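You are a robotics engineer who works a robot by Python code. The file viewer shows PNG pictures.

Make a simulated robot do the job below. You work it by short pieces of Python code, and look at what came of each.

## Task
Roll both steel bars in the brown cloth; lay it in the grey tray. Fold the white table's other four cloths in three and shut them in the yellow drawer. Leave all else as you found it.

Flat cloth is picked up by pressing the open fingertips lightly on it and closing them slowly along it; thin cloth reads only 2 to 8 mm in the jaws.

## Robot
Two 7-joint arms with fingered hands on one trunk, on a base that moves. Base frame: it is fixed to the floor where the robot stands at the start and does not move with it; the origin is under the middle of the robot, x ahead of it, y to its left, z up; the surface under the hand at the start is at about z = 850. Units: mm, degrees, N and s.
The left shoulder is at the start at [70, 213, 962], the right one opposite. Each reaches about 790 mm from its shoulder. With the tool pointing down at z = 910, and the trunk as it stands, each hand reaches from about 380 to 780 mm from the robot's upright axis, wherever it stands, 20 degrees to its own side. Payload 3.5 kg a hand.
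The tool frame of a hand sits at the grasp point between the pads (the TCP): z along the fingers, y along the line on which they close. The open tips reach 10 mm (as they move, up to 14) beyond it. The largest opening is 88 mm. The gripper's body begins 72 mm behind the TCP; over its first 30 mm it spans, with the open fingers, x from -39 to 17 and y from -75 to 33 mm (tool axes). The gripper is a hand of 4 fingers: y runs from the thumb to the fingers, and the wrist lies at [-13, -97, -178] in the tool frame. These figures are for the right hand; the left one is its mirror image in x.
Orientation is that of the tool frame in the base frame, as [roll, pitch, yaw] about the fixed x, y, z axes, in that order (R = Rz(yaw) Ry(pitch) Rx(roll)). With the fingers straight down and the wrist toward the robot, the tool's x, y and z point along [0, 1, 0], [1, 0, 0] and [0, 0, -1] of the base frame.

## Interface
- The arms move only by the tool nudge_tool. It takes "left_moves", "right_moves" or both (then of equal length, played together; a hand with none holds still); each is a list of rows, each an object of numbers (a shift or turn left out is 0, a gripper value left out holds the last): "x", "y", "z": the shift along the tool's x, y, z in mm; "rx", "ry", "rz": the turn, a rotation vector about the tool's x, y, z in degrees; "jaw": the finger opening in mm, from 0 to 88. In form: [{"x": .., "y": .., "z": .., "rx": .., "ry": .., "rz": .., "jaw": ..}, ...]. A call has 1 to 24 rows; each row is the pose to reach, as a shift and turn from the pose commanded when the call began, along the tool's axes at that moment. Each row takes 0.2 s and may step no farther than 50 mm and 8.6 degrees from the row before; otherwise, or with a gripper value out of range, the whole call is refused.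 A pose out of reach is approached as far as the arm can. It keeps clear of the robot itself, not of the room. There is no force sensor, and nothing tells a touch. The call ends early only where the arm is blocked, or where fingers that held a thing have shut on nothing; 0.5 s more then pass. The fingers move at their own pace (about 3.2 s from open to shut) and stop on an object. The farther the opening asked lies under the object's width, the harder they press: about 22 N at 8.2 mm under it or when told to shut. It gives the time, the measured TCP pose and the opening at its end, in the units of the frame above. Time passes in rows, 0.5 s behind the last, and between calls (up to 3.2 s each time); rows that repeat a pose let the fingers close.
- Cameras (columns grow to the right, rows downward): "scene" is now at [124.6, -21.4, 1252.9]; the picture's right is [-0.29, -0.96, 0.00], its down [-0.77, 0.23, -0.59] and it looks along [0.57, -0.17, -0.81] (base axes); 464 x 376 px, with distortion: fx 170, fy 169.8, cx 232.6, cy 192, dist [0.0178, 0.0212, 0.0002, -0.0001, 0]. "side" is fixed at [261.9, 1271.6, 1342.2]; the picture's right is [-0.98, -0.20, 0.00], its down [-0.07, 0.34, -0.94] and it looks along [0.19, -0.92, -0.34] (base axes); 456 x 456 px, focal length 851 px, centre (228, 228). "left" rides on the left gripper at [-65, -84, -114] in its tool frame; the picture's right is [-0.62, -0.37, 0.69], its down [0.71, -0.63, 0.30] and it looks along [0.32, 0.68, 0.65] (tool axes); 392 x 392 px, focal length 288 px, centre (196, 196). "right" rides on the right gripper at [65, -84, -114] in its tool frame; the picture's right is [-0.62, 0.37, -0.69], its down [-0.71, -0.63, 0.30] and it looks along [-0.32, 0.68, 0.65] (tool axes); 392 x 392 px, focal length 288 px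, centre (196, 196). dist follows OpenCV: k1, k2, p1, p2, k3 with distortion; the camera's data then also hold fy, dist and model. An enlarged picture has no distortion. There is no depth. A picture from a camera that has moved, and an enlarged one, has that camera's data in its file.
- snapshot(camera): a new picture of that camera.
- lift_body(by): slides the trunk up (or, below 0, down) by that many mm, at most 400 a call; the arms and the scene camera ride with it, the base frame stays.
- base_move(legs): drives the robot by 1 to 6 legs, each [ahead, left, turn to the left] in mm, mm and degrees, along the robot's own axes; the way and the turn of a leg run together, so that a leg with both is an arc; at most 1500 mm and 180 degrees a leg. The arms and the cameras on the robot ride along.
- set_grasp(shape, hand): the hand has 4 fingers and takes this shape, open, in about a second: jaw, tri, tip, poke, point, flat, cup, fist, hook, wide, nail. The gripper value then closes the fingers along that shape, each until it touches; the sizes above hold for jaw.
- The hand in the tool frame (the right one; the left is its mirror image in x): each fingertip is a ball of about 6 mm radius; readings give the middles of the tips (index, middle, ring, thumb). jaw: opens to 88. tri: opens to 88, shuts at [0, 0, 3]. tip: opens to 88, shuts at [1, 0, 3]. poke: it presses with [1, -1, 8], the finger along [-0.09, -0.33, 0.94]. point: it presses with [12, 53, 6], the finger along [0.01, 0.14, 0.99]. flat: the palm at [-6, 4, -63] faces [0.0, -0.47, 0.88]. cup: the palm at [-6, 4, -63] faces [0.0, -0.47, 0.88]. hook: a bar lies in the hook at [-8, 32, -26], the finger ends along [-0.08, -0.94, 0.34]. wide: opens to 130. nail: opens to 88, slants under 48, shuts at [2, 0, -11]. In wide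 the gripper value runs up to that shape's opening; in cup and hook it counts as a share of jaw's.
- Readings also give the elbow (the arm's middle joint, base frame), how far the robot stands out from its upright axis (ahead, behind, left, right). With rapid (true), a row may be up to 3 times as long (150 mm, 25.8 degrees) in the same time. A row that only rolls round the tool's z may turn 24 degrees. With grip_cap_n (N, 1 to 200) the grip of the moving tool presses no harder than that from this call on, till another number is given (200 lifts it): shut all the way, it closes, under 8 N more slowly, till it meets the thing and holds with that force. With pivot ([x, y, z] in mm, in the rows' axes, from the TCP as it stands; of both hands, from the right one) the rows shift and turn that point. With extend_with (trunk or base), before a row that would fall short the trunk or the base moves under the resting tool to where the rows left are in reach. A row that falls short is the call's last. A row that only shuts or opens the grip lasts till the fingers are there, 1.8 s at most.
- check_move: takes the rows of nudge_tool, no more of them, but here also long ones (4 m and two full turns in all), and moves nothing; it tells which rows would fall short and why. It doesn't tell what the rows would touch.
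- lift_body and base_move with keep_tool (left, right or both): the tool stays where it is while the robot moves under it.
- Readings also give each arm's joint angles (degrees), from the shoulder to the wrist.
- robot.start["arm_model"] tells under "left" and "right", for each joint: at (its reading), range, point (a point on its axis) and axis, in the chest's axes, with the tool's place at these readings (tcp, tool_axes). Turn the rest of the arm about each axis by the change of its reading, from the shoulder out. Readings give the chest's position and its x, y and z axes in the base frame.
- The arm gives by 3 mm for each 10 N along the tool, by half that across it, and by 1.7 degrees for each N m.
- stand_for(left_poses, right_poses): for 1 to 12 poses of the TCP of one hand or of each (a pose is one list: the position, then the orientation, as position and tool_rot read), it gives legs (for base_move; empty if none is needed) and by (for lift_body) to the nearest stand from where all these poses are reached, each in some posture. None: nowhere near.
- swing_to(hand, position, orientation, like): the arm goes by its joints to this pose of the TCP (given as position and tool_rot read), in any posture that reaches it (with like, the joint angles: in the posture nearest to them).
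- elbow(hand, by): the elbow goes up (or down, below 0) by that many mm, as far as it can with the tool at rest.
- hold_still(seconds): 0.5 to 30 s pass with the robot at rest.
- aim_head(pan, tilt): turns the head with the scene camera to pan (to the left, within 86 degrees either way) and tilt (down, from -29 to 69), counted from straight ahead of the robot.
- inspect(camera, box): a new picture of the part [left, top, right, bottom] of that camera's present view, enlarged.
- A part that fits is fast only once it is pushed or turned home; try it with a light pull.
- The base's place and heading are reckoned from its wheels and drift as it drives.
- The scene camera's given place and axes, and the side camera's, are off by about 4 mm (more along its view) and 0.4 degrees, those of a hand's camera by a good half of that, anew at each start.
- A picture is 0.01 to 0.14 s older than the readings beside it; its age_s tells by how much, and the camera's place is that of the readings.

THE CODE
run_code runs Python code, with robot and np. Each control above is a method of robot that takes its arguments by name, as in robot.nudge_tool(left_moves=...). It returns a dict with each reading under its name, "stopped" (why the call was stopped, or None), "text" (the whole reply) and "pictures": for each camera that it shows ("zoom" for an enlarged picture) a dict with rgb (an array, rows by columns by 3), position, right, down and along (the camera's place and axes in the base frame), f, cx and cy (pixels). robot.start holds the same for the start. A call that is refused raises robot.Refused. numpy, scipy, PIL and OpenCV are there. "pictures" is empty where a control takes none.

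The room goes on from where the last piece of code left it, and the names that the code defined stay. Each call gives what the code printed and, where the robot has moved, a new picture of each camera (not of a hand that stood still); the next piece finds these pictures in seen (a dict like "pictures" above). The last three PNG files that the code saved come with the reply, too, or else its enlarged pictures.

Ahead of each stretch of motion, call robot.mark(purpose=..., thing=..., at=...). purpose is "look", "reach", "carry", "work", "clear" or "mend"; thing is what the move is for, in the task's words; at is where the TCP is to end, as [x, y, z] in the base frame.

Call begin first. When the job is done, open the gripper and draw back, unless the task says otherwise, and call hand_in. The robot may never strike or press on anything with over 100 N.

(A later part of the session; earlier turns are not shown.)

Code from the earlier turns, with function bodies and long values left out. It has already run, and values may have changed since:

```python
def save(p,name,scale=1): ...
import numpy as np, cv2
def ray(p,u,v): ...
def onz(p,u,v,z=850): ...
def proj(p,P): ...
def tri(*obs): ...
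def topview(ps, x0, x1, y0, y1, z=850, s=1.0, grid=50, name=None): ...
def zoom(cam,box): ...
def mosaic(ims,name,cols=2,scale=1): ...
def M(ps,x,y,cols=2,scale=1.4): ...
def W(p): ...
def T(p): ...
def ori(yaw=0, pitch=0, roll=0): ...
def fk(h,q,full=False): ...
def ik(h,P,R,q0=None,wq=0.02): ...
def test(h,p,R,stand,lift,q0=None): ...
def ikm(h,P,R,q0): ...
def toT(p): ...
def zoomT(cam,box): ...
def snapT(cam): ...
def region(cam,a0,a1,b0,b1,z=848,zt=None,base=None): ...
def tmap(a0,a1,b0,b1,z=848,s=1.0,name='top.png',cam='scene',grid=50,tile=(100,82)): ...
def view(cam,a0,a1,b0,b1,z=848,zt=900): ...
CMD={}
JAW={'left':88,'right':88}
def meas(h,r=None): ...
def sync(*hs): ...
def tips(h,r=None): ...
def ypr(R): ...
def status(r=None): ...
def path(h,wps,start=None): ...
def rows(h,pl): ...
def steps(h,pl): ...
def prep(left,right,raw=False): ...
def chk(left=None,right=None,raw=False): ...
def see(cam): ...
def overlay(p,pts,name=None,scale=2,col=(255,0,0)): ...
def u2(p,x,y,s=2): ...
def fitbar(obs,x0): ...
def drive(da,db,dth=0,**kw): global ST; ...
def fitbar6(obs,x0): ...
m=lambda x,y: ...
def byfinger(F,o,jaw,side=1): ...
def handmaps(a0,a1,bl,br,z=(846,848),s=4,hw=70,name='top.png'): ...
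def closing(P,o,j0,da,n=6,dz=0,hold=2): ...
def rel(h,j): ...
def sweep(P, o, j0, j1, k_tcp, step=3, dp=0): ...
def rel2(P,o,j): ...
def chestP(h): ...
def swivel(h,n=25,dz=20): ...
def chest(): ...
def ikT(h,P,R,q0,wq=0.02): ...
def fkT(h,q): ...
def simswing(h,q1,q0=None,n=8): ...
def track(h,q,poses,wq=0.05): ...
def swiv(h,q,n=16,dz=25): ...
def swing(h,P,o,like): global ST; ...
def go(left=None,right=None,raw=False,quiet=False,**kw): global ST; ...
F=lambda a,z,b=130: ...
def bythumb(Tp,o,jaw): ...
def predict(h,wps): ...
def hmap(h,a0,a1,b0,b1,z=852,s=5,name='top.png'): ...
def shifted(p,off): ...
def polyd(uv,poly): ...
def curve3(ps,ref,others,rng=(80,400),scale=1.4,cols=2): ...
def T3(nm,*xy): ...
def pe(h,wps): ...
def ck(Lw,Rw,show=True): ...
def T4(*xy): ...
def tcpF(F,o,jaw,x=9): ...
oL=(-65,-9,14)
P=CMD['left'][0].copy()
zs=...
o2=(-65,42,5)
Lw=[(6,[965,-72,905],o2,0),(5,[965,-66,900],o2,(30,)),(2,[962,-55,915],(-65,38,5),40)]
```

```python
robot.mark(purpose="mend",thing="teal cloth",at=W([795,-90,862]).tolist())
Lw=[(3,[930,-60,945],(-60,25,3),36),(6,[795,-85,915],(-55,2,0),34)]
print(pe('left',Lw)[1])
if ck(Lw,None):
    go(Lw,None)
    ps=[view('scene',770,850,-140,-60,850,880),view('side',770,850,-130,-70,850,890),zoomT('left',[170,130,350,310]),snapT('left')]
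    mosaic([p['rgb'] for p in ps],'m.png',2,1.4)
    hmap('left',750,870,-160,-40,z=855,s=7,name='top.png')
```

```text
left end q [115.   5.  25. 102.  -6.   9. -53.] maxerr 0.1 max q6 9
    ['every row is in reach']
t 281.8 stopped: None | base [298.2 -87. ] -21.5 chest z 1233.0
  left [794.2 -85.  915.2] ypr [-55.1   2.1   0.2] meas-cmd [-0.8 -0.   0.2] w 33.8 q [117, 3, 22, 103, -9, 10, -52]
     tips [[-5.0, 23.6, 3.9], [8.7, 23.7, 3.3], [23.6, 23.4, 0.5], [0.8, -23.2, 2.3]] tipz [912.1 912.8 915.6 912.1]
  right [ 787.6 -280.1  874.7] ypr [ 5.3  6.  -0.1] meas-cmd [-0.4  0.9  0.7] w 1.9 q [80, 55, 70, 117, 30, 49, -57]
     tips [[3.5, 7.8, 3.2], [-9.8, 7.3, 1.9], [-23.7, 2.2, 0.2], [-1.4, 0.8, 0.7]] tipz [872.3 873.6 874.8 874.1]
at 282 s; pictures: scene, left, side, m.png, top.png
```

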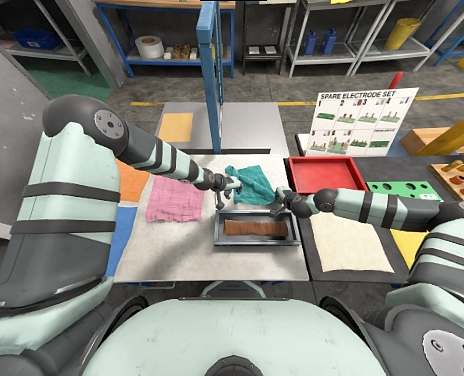

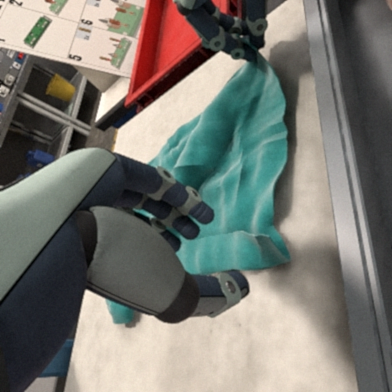

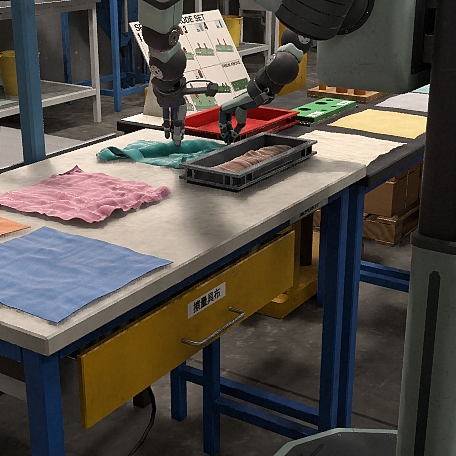

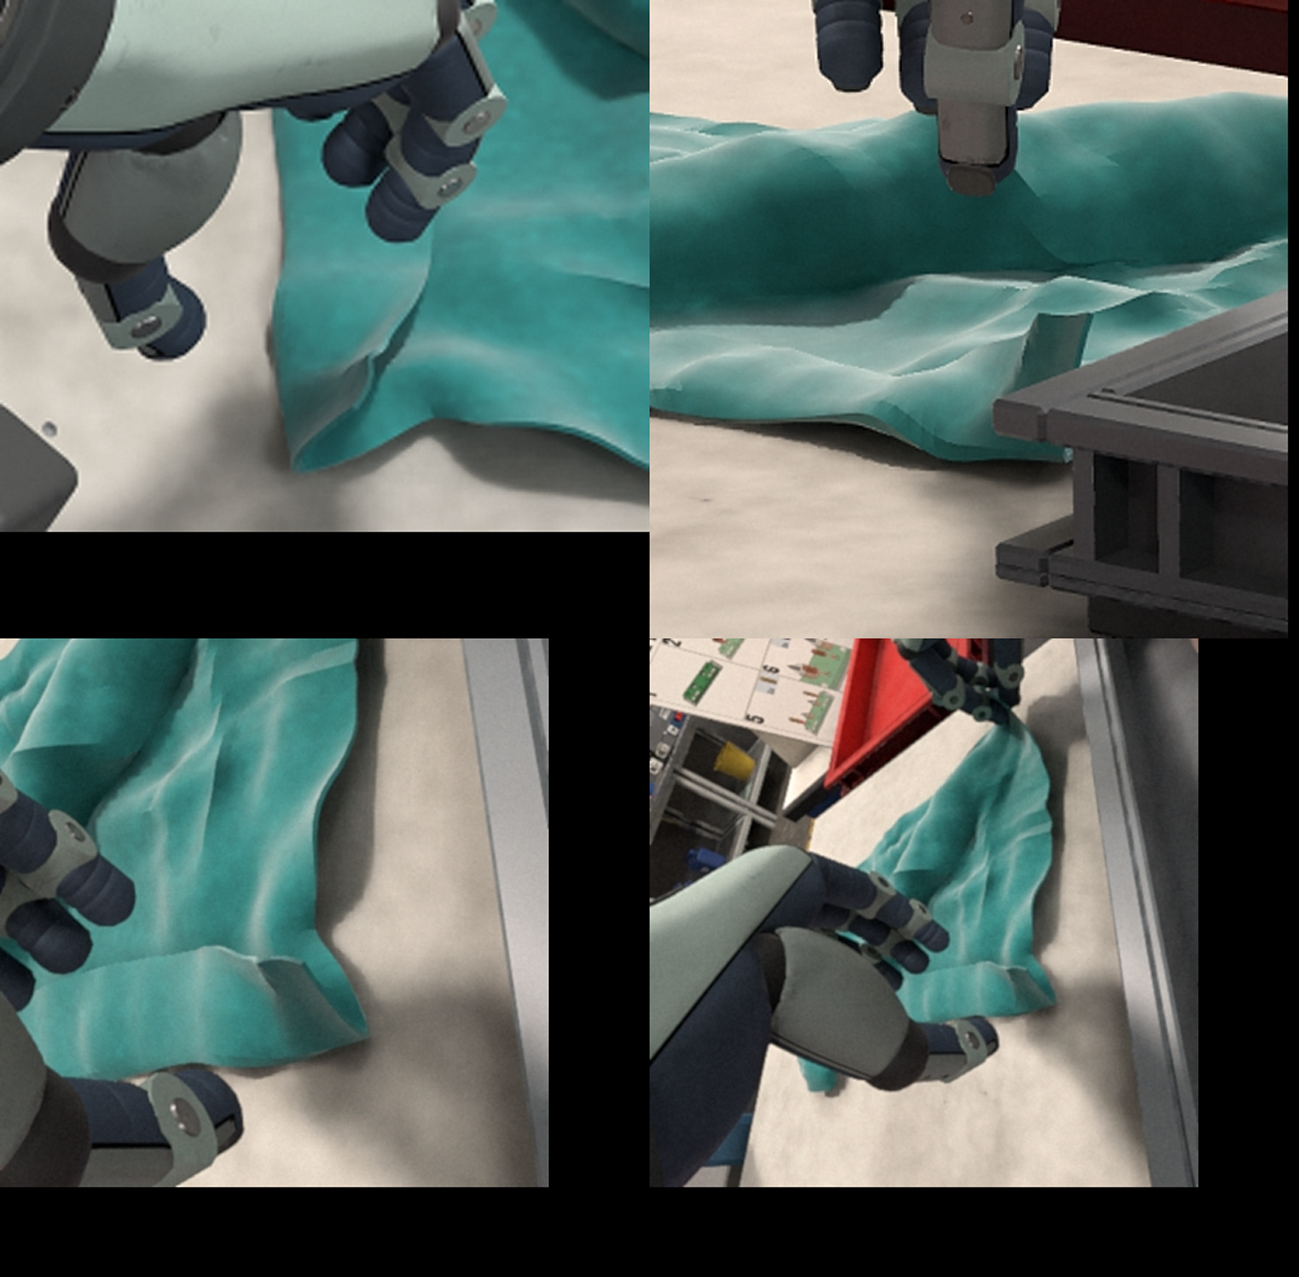

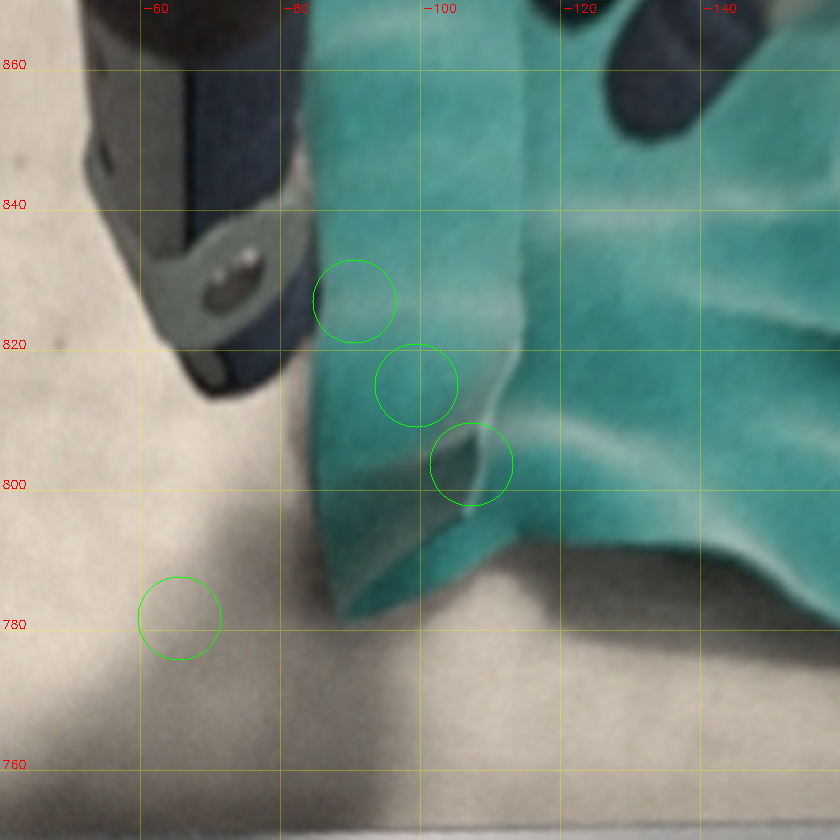

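```python
ps2=[shifted(ps[0],np.array([8,10,0.])),shifted(ps[1],np.array([0,7,0.])),ps[2],ps[3]]
print(T4((352,408),(1091,313),(304,963)),T4((370,365),(1037,315),(259,958)))
oL=(-84,0,8)
Lw=[(5,[799,-99,885],oL,40),(2,[799,-99,864],oL,40),(8,[798,-85,864],oL,(0,)),(2,None,None,0)]
print(pe('left',Lw)[1])
if ck(Lw,None):
    go(Lw,None,grip_cap_n=15)
    ps=[view('scene',770,850,-140,-60,850,880),view('side',770,850,-130,-70,850,890),zoomT('left',[140,150,300,310]),zoomT('right',[0,0,160,160])]
    mosaic([p['rgb'] for p in ps],'m.png',2,1.4)
```

```text
(array([784.9, -95.8, 875.2]), [2.2, 2.1, 3.9]) (array([797.5, -99.2, 871.8]), [2.5, 3.2, 4.1])
left end q [107.  -2.  15.  88. -21.  -4. -78.] maxerr 0.0 max q6 6
    ['every row is in reach']
t 287.1 stopped: None | base [298.2 -87. ] -21.5 chest z 1233.0
  left [797.1 -84.4 864.5] ypr [-83.9  -0.    7.8] meas-cmd [-0.9  0.6  0.5] w 0.0 q [108, -2, 15, 89, -21, -4, -78]
     tips [[-5.5, 1.4, 2.4], [10.8, 0.9, 3.9], [23.8, -2.7, 0.1], [1.0, -4.1, 3.6]] tipz [861.4 862.1 867.6 861.1]
  right [ 787.7 -280.   874.7] ypr [ 5.3  6.  -0.1] meas-cmd [-0.3  1.   0.7] w 1.9 q [80, 55, 70, 117, 30, 49, -57]
     tips [[3.5, 7.8, 3.2], [-9.8, 7.3, 1.9], [-23.7, 2.2, 0.2], [-1.4, 0.8, 0.7]] tipz [872.3 873.6 874.8 874.1]
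at 287 s; pictures: scene, left, side, m.png
```

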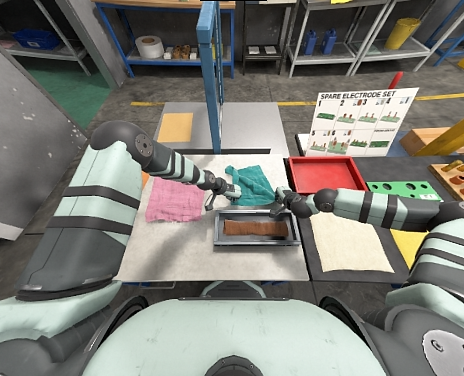

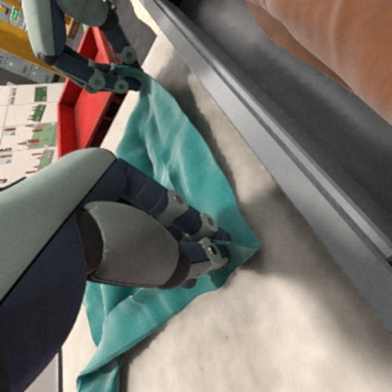

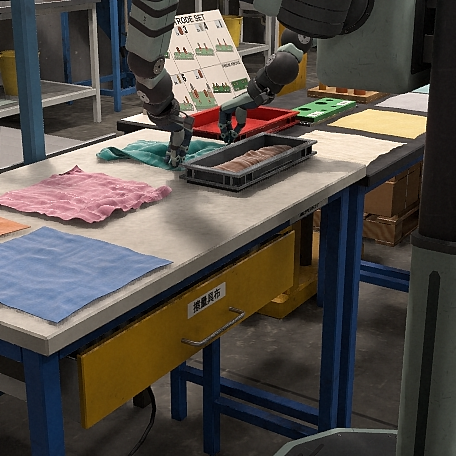

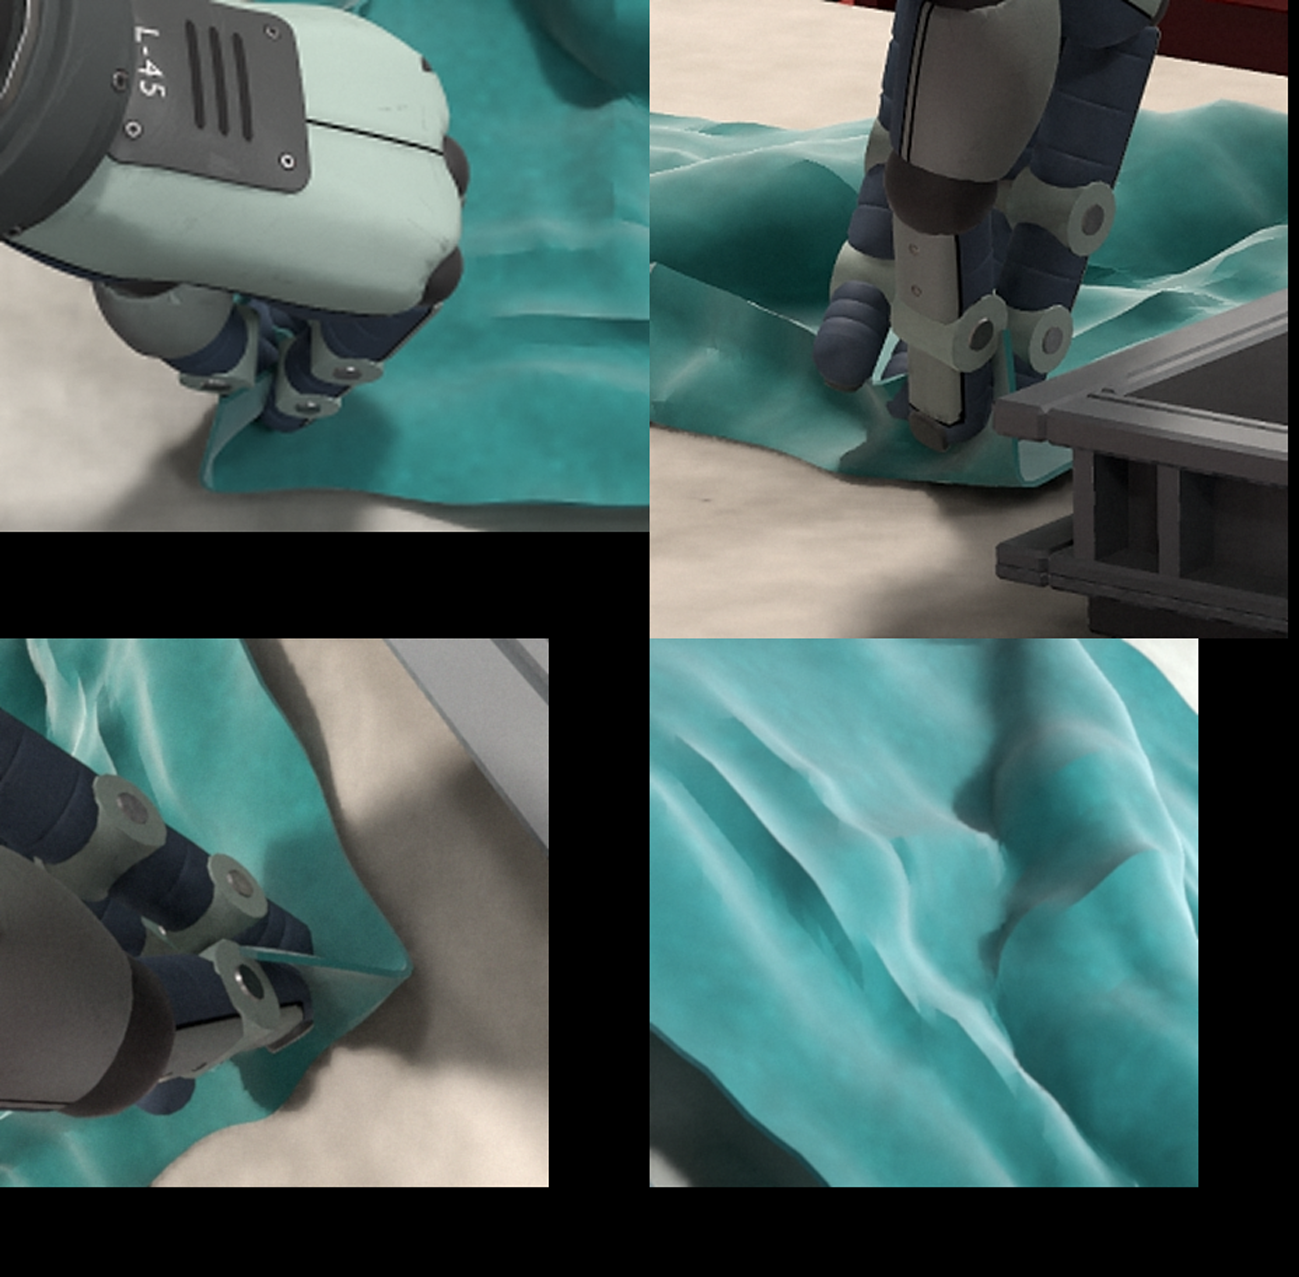

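```python
Lw=[(4,[812,-80,925],(-62,2,5),0),(9,[965,-70,1140],(-12,8,-6),0)]
Rw=[(4,[808,-277,930],(5,6,4),0),(9,[965,-268,1140],(5,8,8),0)]
print(pe('left',Lw)[1],pe('right',Rw)[1])
if ck(Lw,Rw):
    go(Lw,Rw)
    ps=[view('scene',930,1010,-300,-20,880,1150),view('side',920,1020,-280,-40,870,1140),snapT('left'),snapT('right')]
    mosaic([p['rgb'] for p in ps],'m.png',2,1.4)
```

```text
left end q [131.  -1.  32.  73.  19. -13. -10.] maxerr 0.0 max q6 8 right end q [108.  37.  85.  76.  58.   7. -53.] maxerr 0.0 max q6 47
    ['every row is in reach']
t 291.0 stopped: None | base [298.2 -87. ] -21.5 chest z 1230.8
  left [ 963.8  -68.4 1139.7] ypr [-11.8   7.8  -6.2] meas-cmd [-1.2  1.6 -0.3] w 0.0 q [133, -1, 31, 75, 18, -13, -9]
     tips [[-5.5, 1.4, 2.4], [11.4, -0.1, 3.9], [23.8, -2.7, 0.1], [-0.4, -3.9, 3.5]] tipz [1138.1 1134.6 1136.7 1135.8]
  right [ 964.6 -266.3 1140.9] ypr [4.9 8.  8.1] meas-cmd [-0.4  1.7  0.9] w 1.9 q [109, 37, 85, 77, 59, 7, -52]
     tips [[3.5, 7.8, 3.2], [-9.8, 7.3, 1.9], [-23.7, 2.2, 0.2], [-1.4, 0.8, 0.7]] tipz [1139.3 1138.7 1137.7 1140.1]
at 291 s; pictures: scene, right, left, side, m.png
```

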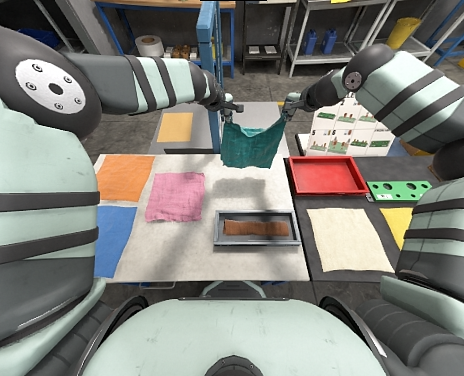

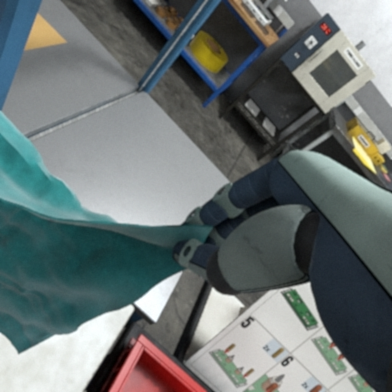

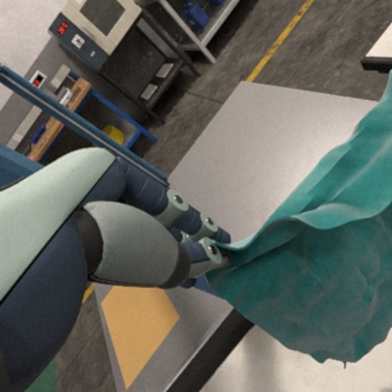

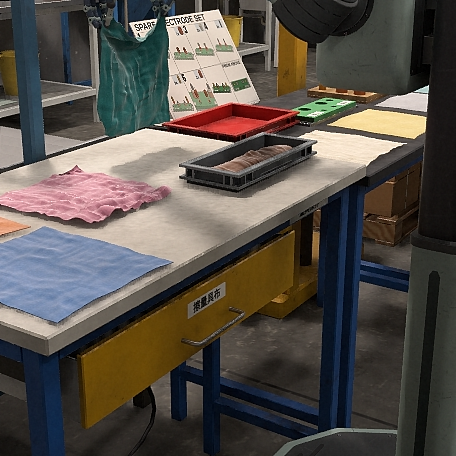

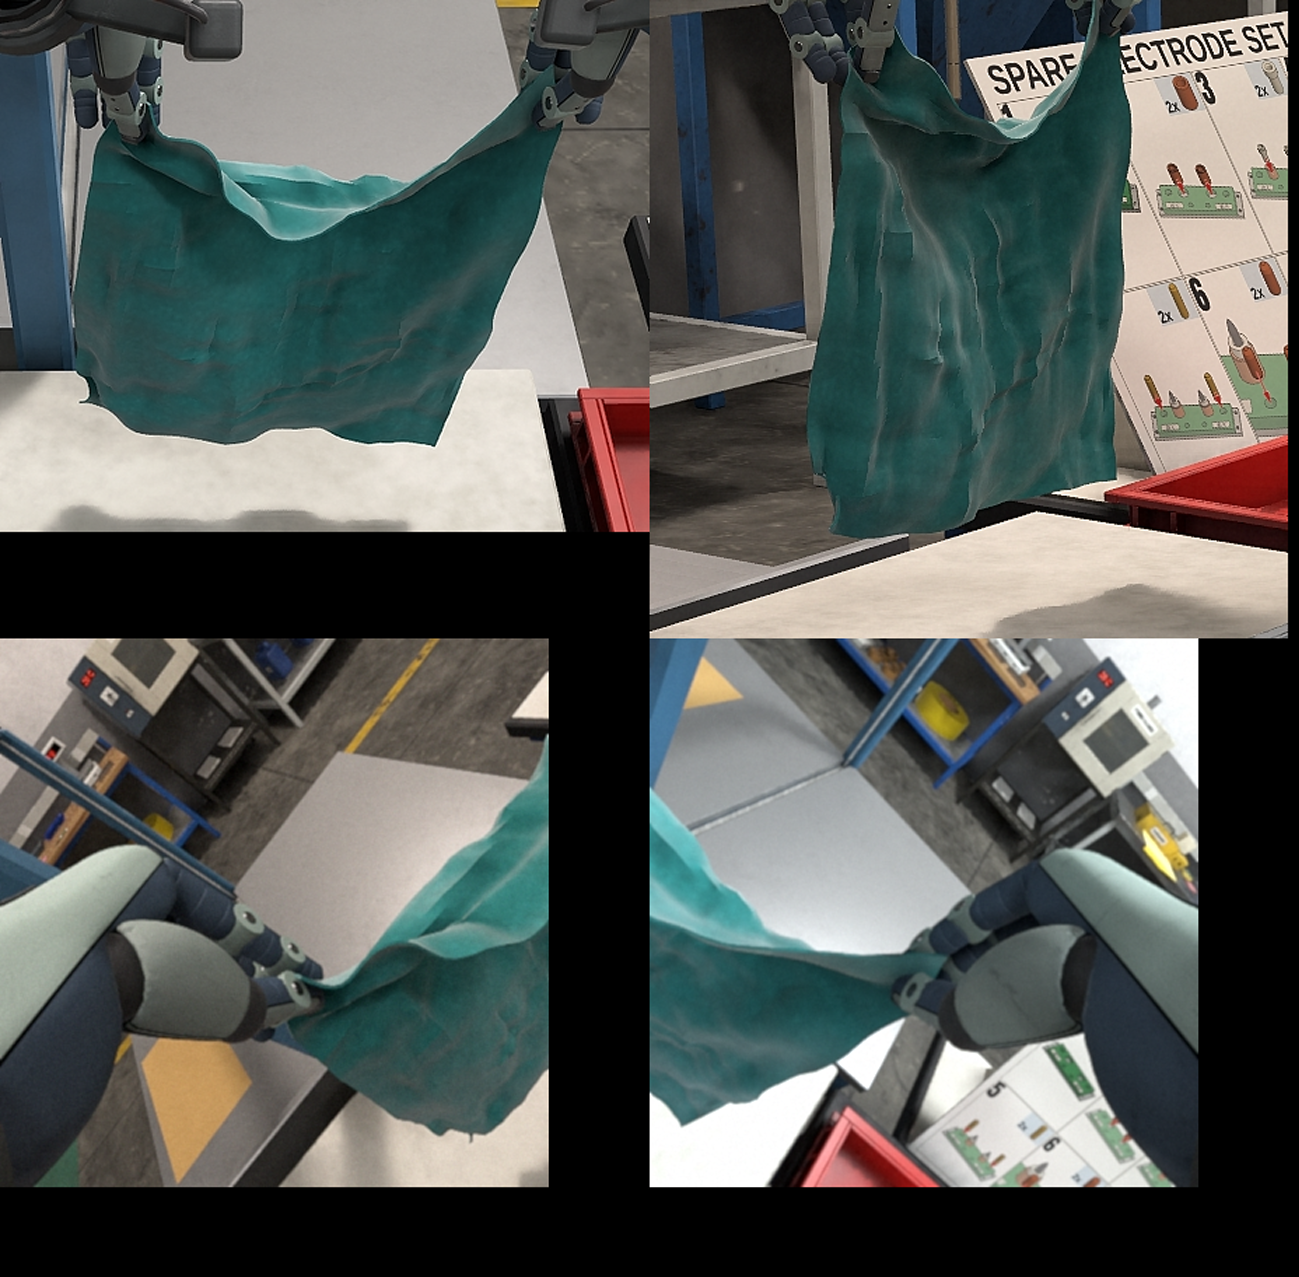

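```python
ps2=[shifted(ps[0],np.array([8,3,0.])),ps[1],shifted(ps[2],np.array([0,-7,0.])),shifted(ps[3],np.array([0,7,0.]))]
print(T4((434,445),(1115,480),(682,1126)),T4((80,402),(833,532),(473,1141)),T4((232,443),(960,531)),T4((76,340),(808,420)),sep='\n')
zs=[zoomT('scene',[212,145,242,172]),zoomT('side',[90,100,130,140]),zoomT('left',[290,300,380,385])]
mosaic([p['rgb'] for p in zs],'m.png',2,1.4)
```

```text
(array([ 957.5, -252.4,  905. ]), [8.8, 4.7, 8.7])
(array([969.1, -36.3, 921.3]), [15.6, 6.5, 12.0])
(array([ 970.5, -128.6,  898.8]), [4.4, 4.4])
(array([984.3, -33.8, 972.6]), [5.1, 5.1])
at 292 s; pictures: m.png
```

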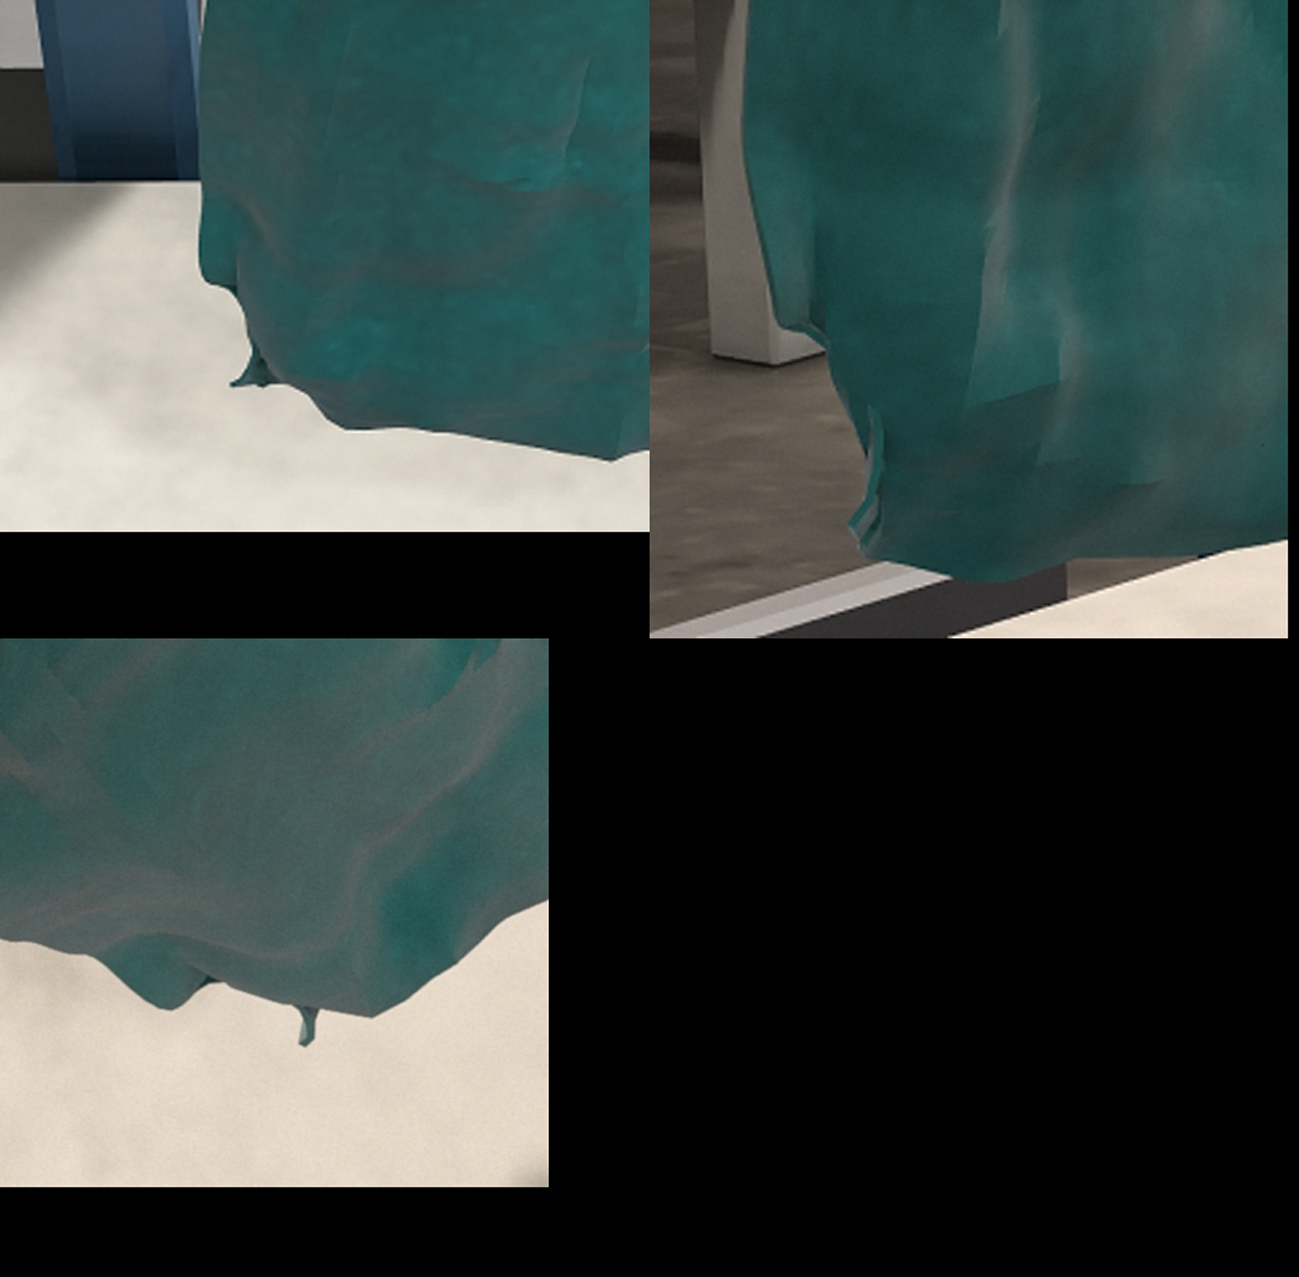

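```python
robot.mark(purpose="carry",thing="teal cloth",at=W([788,-278,865]).tolist())
Lw=[(3,[1022,-60,1104],(-8,10,-6),0),(2,[985,-60,1078],(-8,10,-6),0),(9,[805,-60,892],(-8,8,-2),0),(2,[786,-60,872],(-8,8,0),0)]
Rw=[(3,[1025,-276,1104],(5,10,8),0),(2,[987,-276,1078],(5,10,8),0),(9,[805,-277,892],(5,8,2),0),(2,[786,-277,872],(5,8,0),0)]
print(pe('left',Lw)[1],pe('right',Rw)[1])
if ck(Lw,Rw):
    go(Lw,Rw)
    ps=[view('scene',760,1060,-310,-10,850,900),view('side',780,1040,-280,-40,850,920),snapT('left'),snapT('right')]
    mosaic([p['rgb'] for p in ps],'m.png',2,1.4)
```

```text
left end q [111. -12.  29. 108.  34.  41.  16.] maxerr 0.0 max q6 41 right end q [ 81.  55.  66. 118.  24.  51. -59.] maxerr 0.0 max q6 51
    ['every row is in reach']
t 296.1 stopped: None | base [298.2 -87. ] -21.5 chest z 1232.4
  left [784.6 -58.7 872.5] ypr [-8.1  7.9 -0.3] meas-cmd [-1.4  1.3  0.5] w 0.0 q [110, -11, 29, 109, 34, 42, 15]
     tips [[-5.0, 2.0, 3.8], [11.4, -0.1, 3.9], [23.8, -2.7, 0.1], [-0.4, -3.9, 3.5]] tipz [869.  868.6 871.9 868.5]
  right [ 785.4 -276.2  872.9] ypr [4.8 7.9 0.2] meas-cmd [-0.6  0.8  0.9] w 1.9 q [78, 55, 69, 118, 25, 52, -60]
     tips [[3.5, 7.8, 3.2], [-9.8, 7.3, 1.9], [-23.7, 2.2, 0.2], [-1.4, 0.8, 0.7]] tipz [870.8 872.  872.9 872.3]
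at 296 s; pictures: scene, right, left, side, m.png
```

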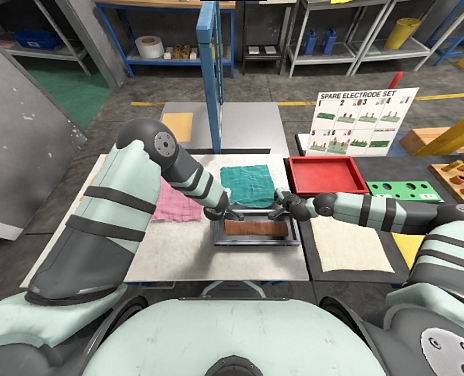

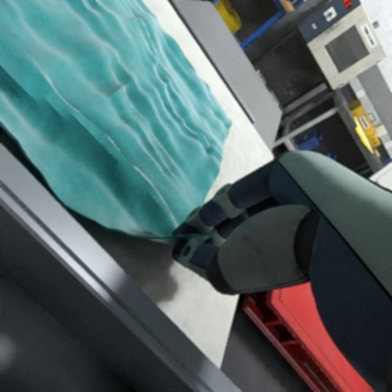

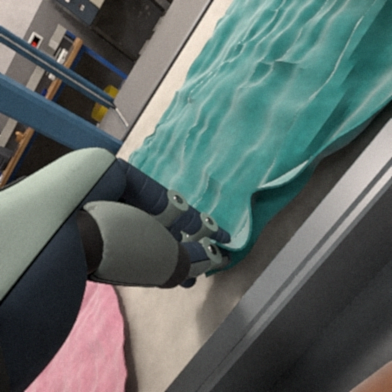

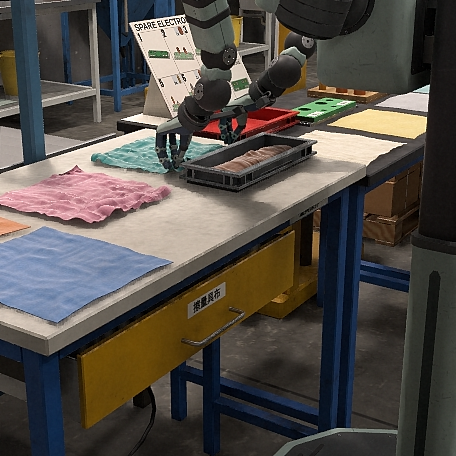

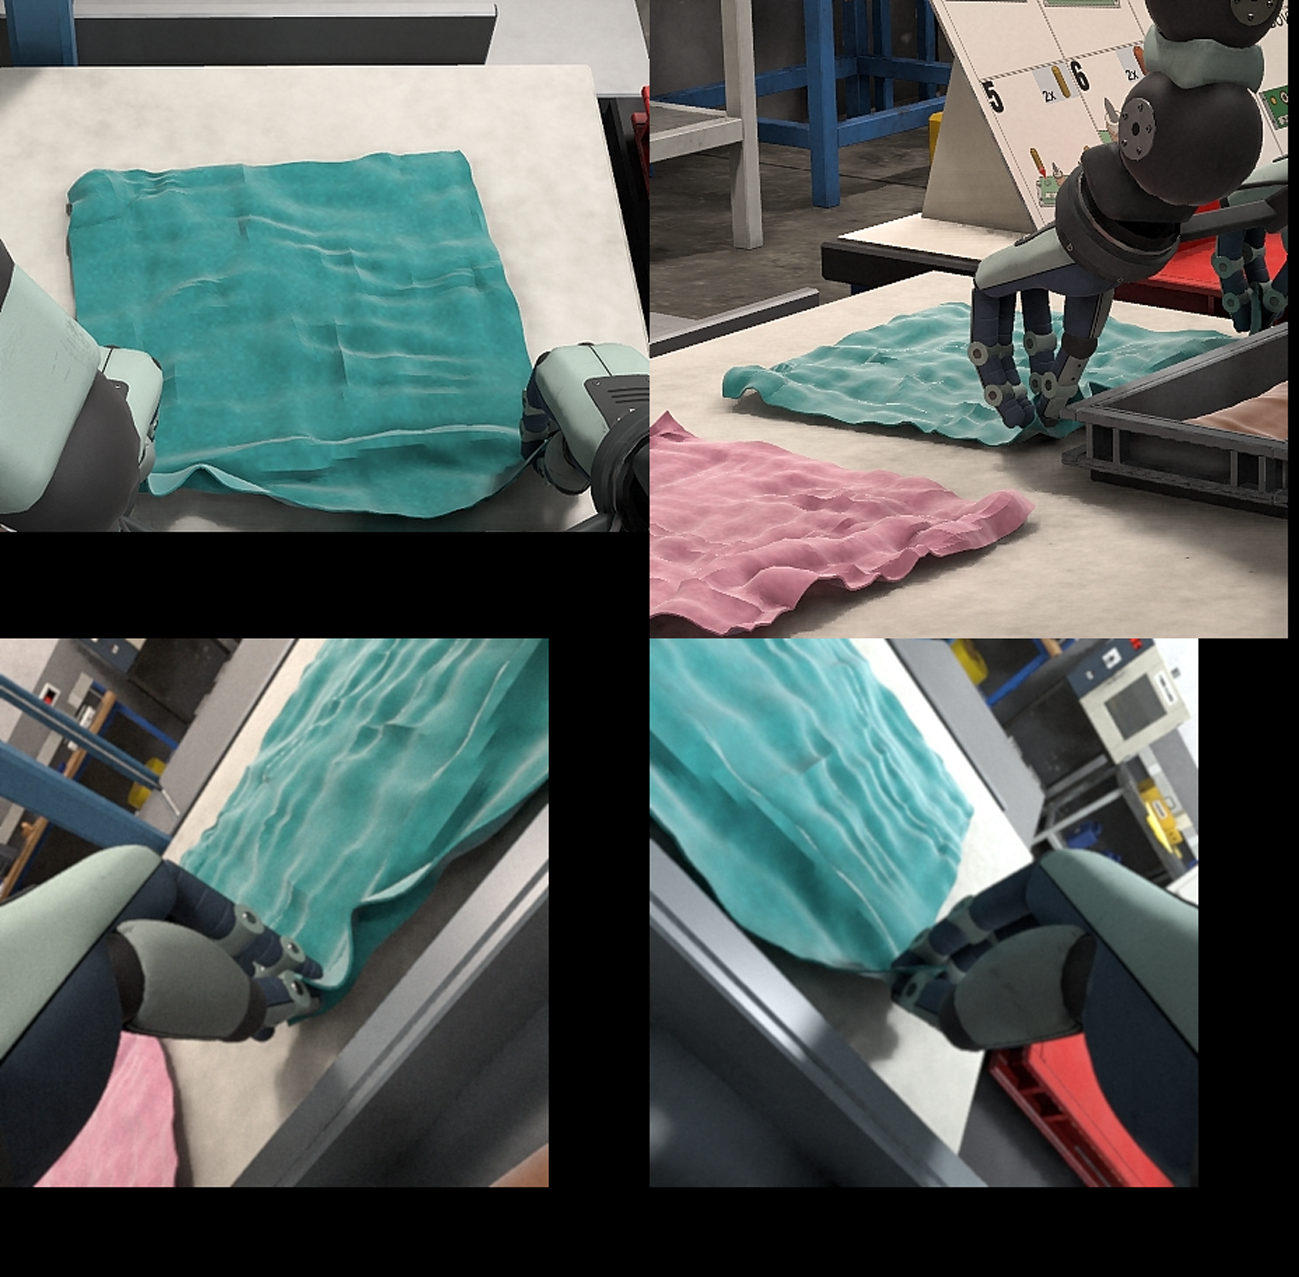

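```python
robot.mark(purpose="clear",thing="teal cloth",at=W([760,-278,960]).tolist())
JAW['left']=2;JAW['right']=3
Lw=[(4,[791,-60,868],(-8,8,0),(18,)),(3,[785,-60,900],(-8,8,0),22),(3,[760,-50,965],(-5,4,0),36)]
Rw=[(4,[791,-277,868],(5,8,0),(18,)),(3,[785,-277,900],(5,8,0),22),(3,[760,-285,965],(5,4,0),36)]
go(Lw,Rw)
ps=[view('scene',760,1060,-310,-10,850,900),view('side',780,1040,-280,-40,850,920),snapT('left'),snapT('right')]
mosaic([p['rgb'] for p in ps],'m.png',2,1.4)
```

```text
t 300.0 stopped: None | base [298.2 -87. ] -21.5 chest z 1233.1
  left [758.8 -48.5 965.4] ypr [-5.1  3.9  0.2] meas-cmd [-1.2  1.5  0.4] w 35.1 q [128, -6, 39, 122, 41, 28, 23]
     tips [[-4.6, 24.9, 2.9], [8.8, 23.6, 3.6], [22.8, 23.7, -0.4], [-0.1, -23.9, 1.7]] tipz [964.2 963.4 967.5 962.1]
  right [ 758.8 -282.8  965.7] ypr [ 5.   3.9 -0.2] meas-cmd [-1.2  2.2  0.7] w 32.8 q [94, 57, 78, 131, 64, 42, -28]
     tips [[4.9, 23.4, 4.8], [-10.4, 24.1, 4.4], [-22.4, 24.7, 1.1], [-1.0, -23.8, 2.9]] tipz [962.5 963.  966.4 961.2]
at 300 s; pictures: scene, right, left, side, m.png
```

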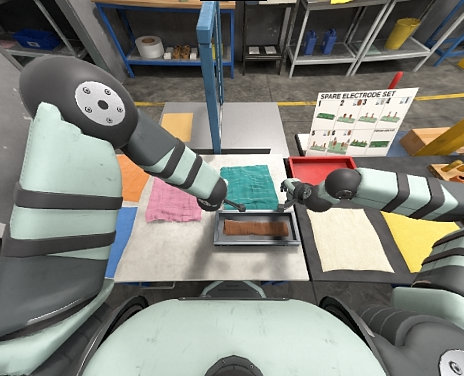

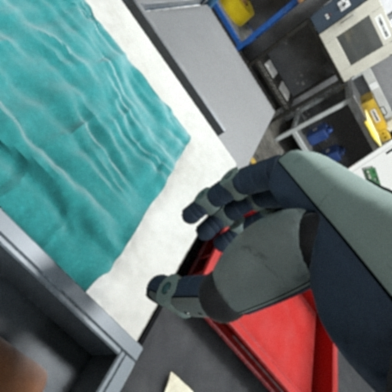

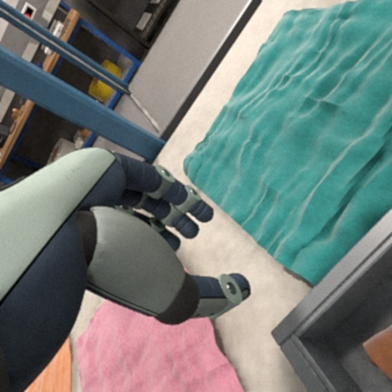

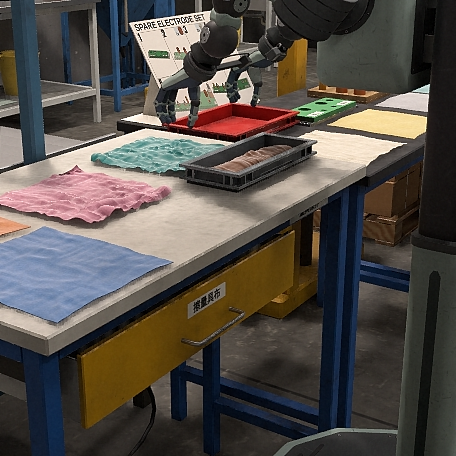

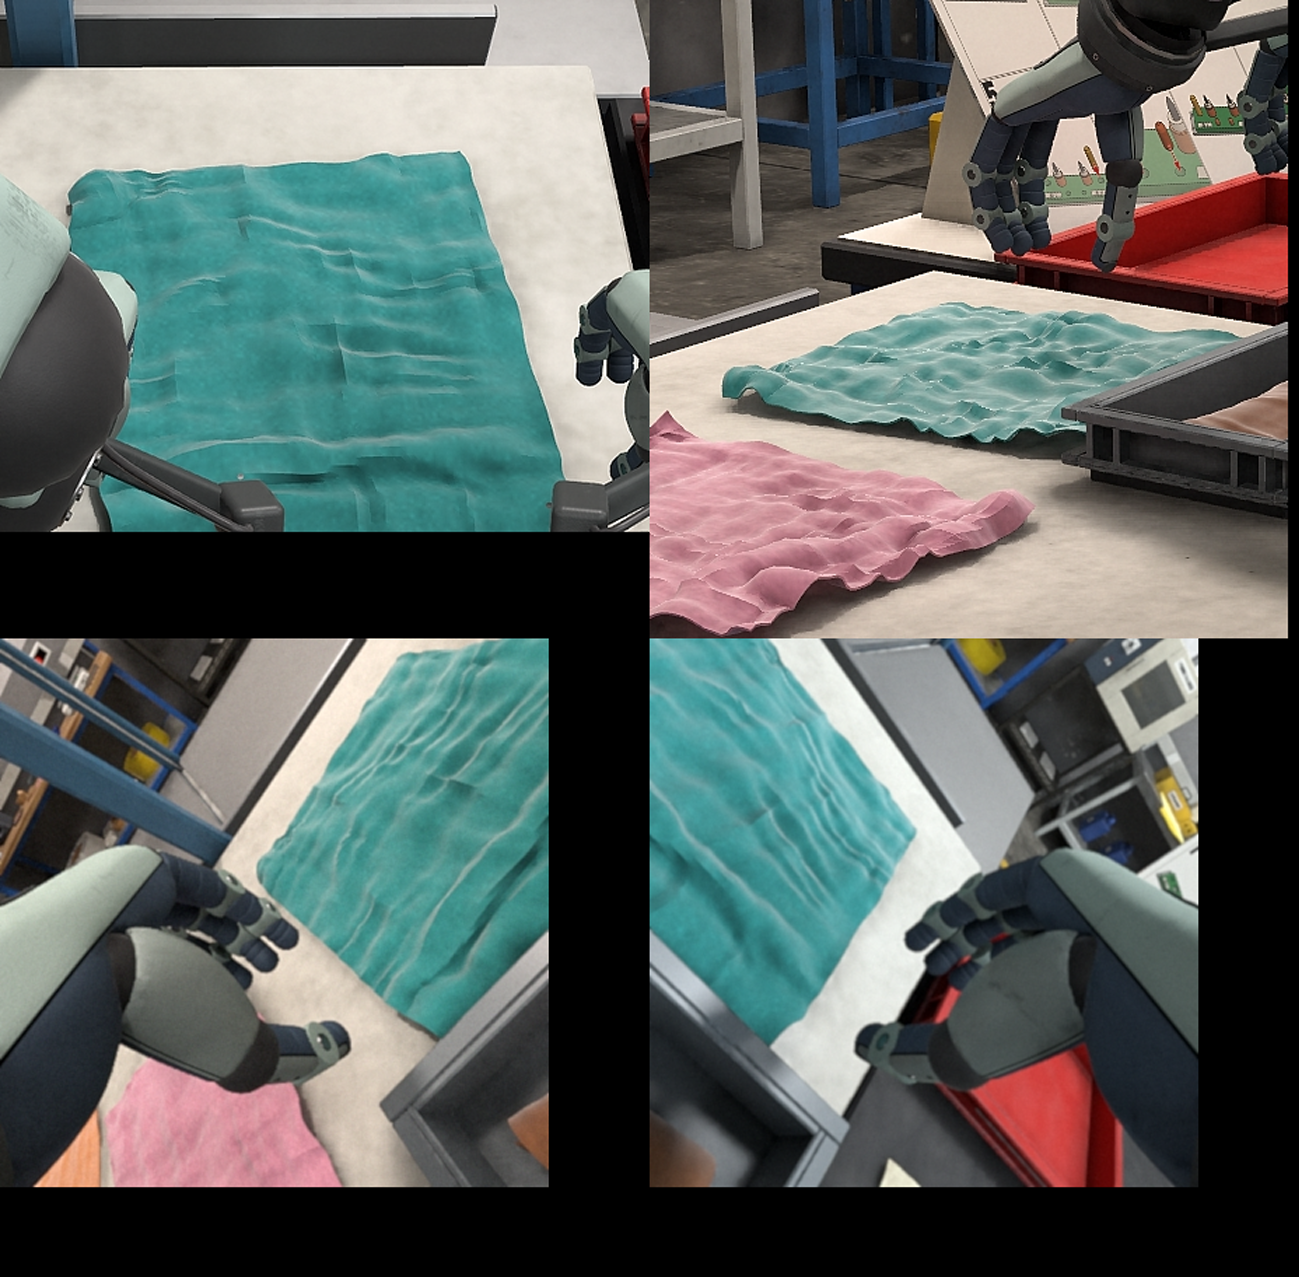

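```python
robot.mark(purpose="reach",thing="yellow drawer",at=W([470,226,701]).tolist())
drive(-300,165,0)
ps=[snapT('scene'),snapT('side'),view('scene',440,520,130,320,690,780),view('side',450,520,140,310,680,730)]
mosaic([p['rgb'] for p in ps],'m.png',2,1.4)
tmap(450,1100,-360,620,z=850,s=1.3,name='top.png')
```

```text
t 302.8 stopped: None | base [ 3.4 73.7] -21.0 chest z 1233.0
  left [458.3 112.9 965.9] ypr [-4.8  4.1 -0.1] meas-cmd [0. 0. 0.] w 35.1 q [128, -6, 39, 123, 41, 29, 23]
     tips [[-4.6, 24.9, 2.9], [8.8, 23.6, 3.6], [22.8, 23.7, -0.4], [-0.1, -23.9, 1.7]] tipz [964.8 964.  968.  962.5]
  right [ 459.6 -121.5  966.3] ypr [ 5.3  3.9 -0.1] meas-cmd [0. 0. 0.] w 32.8 q [94, 57, 78, 131, 64, 42, -29]
     tips [[4.9, 23.4, 4.8], [-10.4, 24.1, 4.4], [-22.4, 24.7, 1.1], [-1.0, -23.8, 2.9]] tipz [963.1 963.6 966.9 961.8]
at 303 s; pictures: scene, right, left, side, m.png, top.png
```

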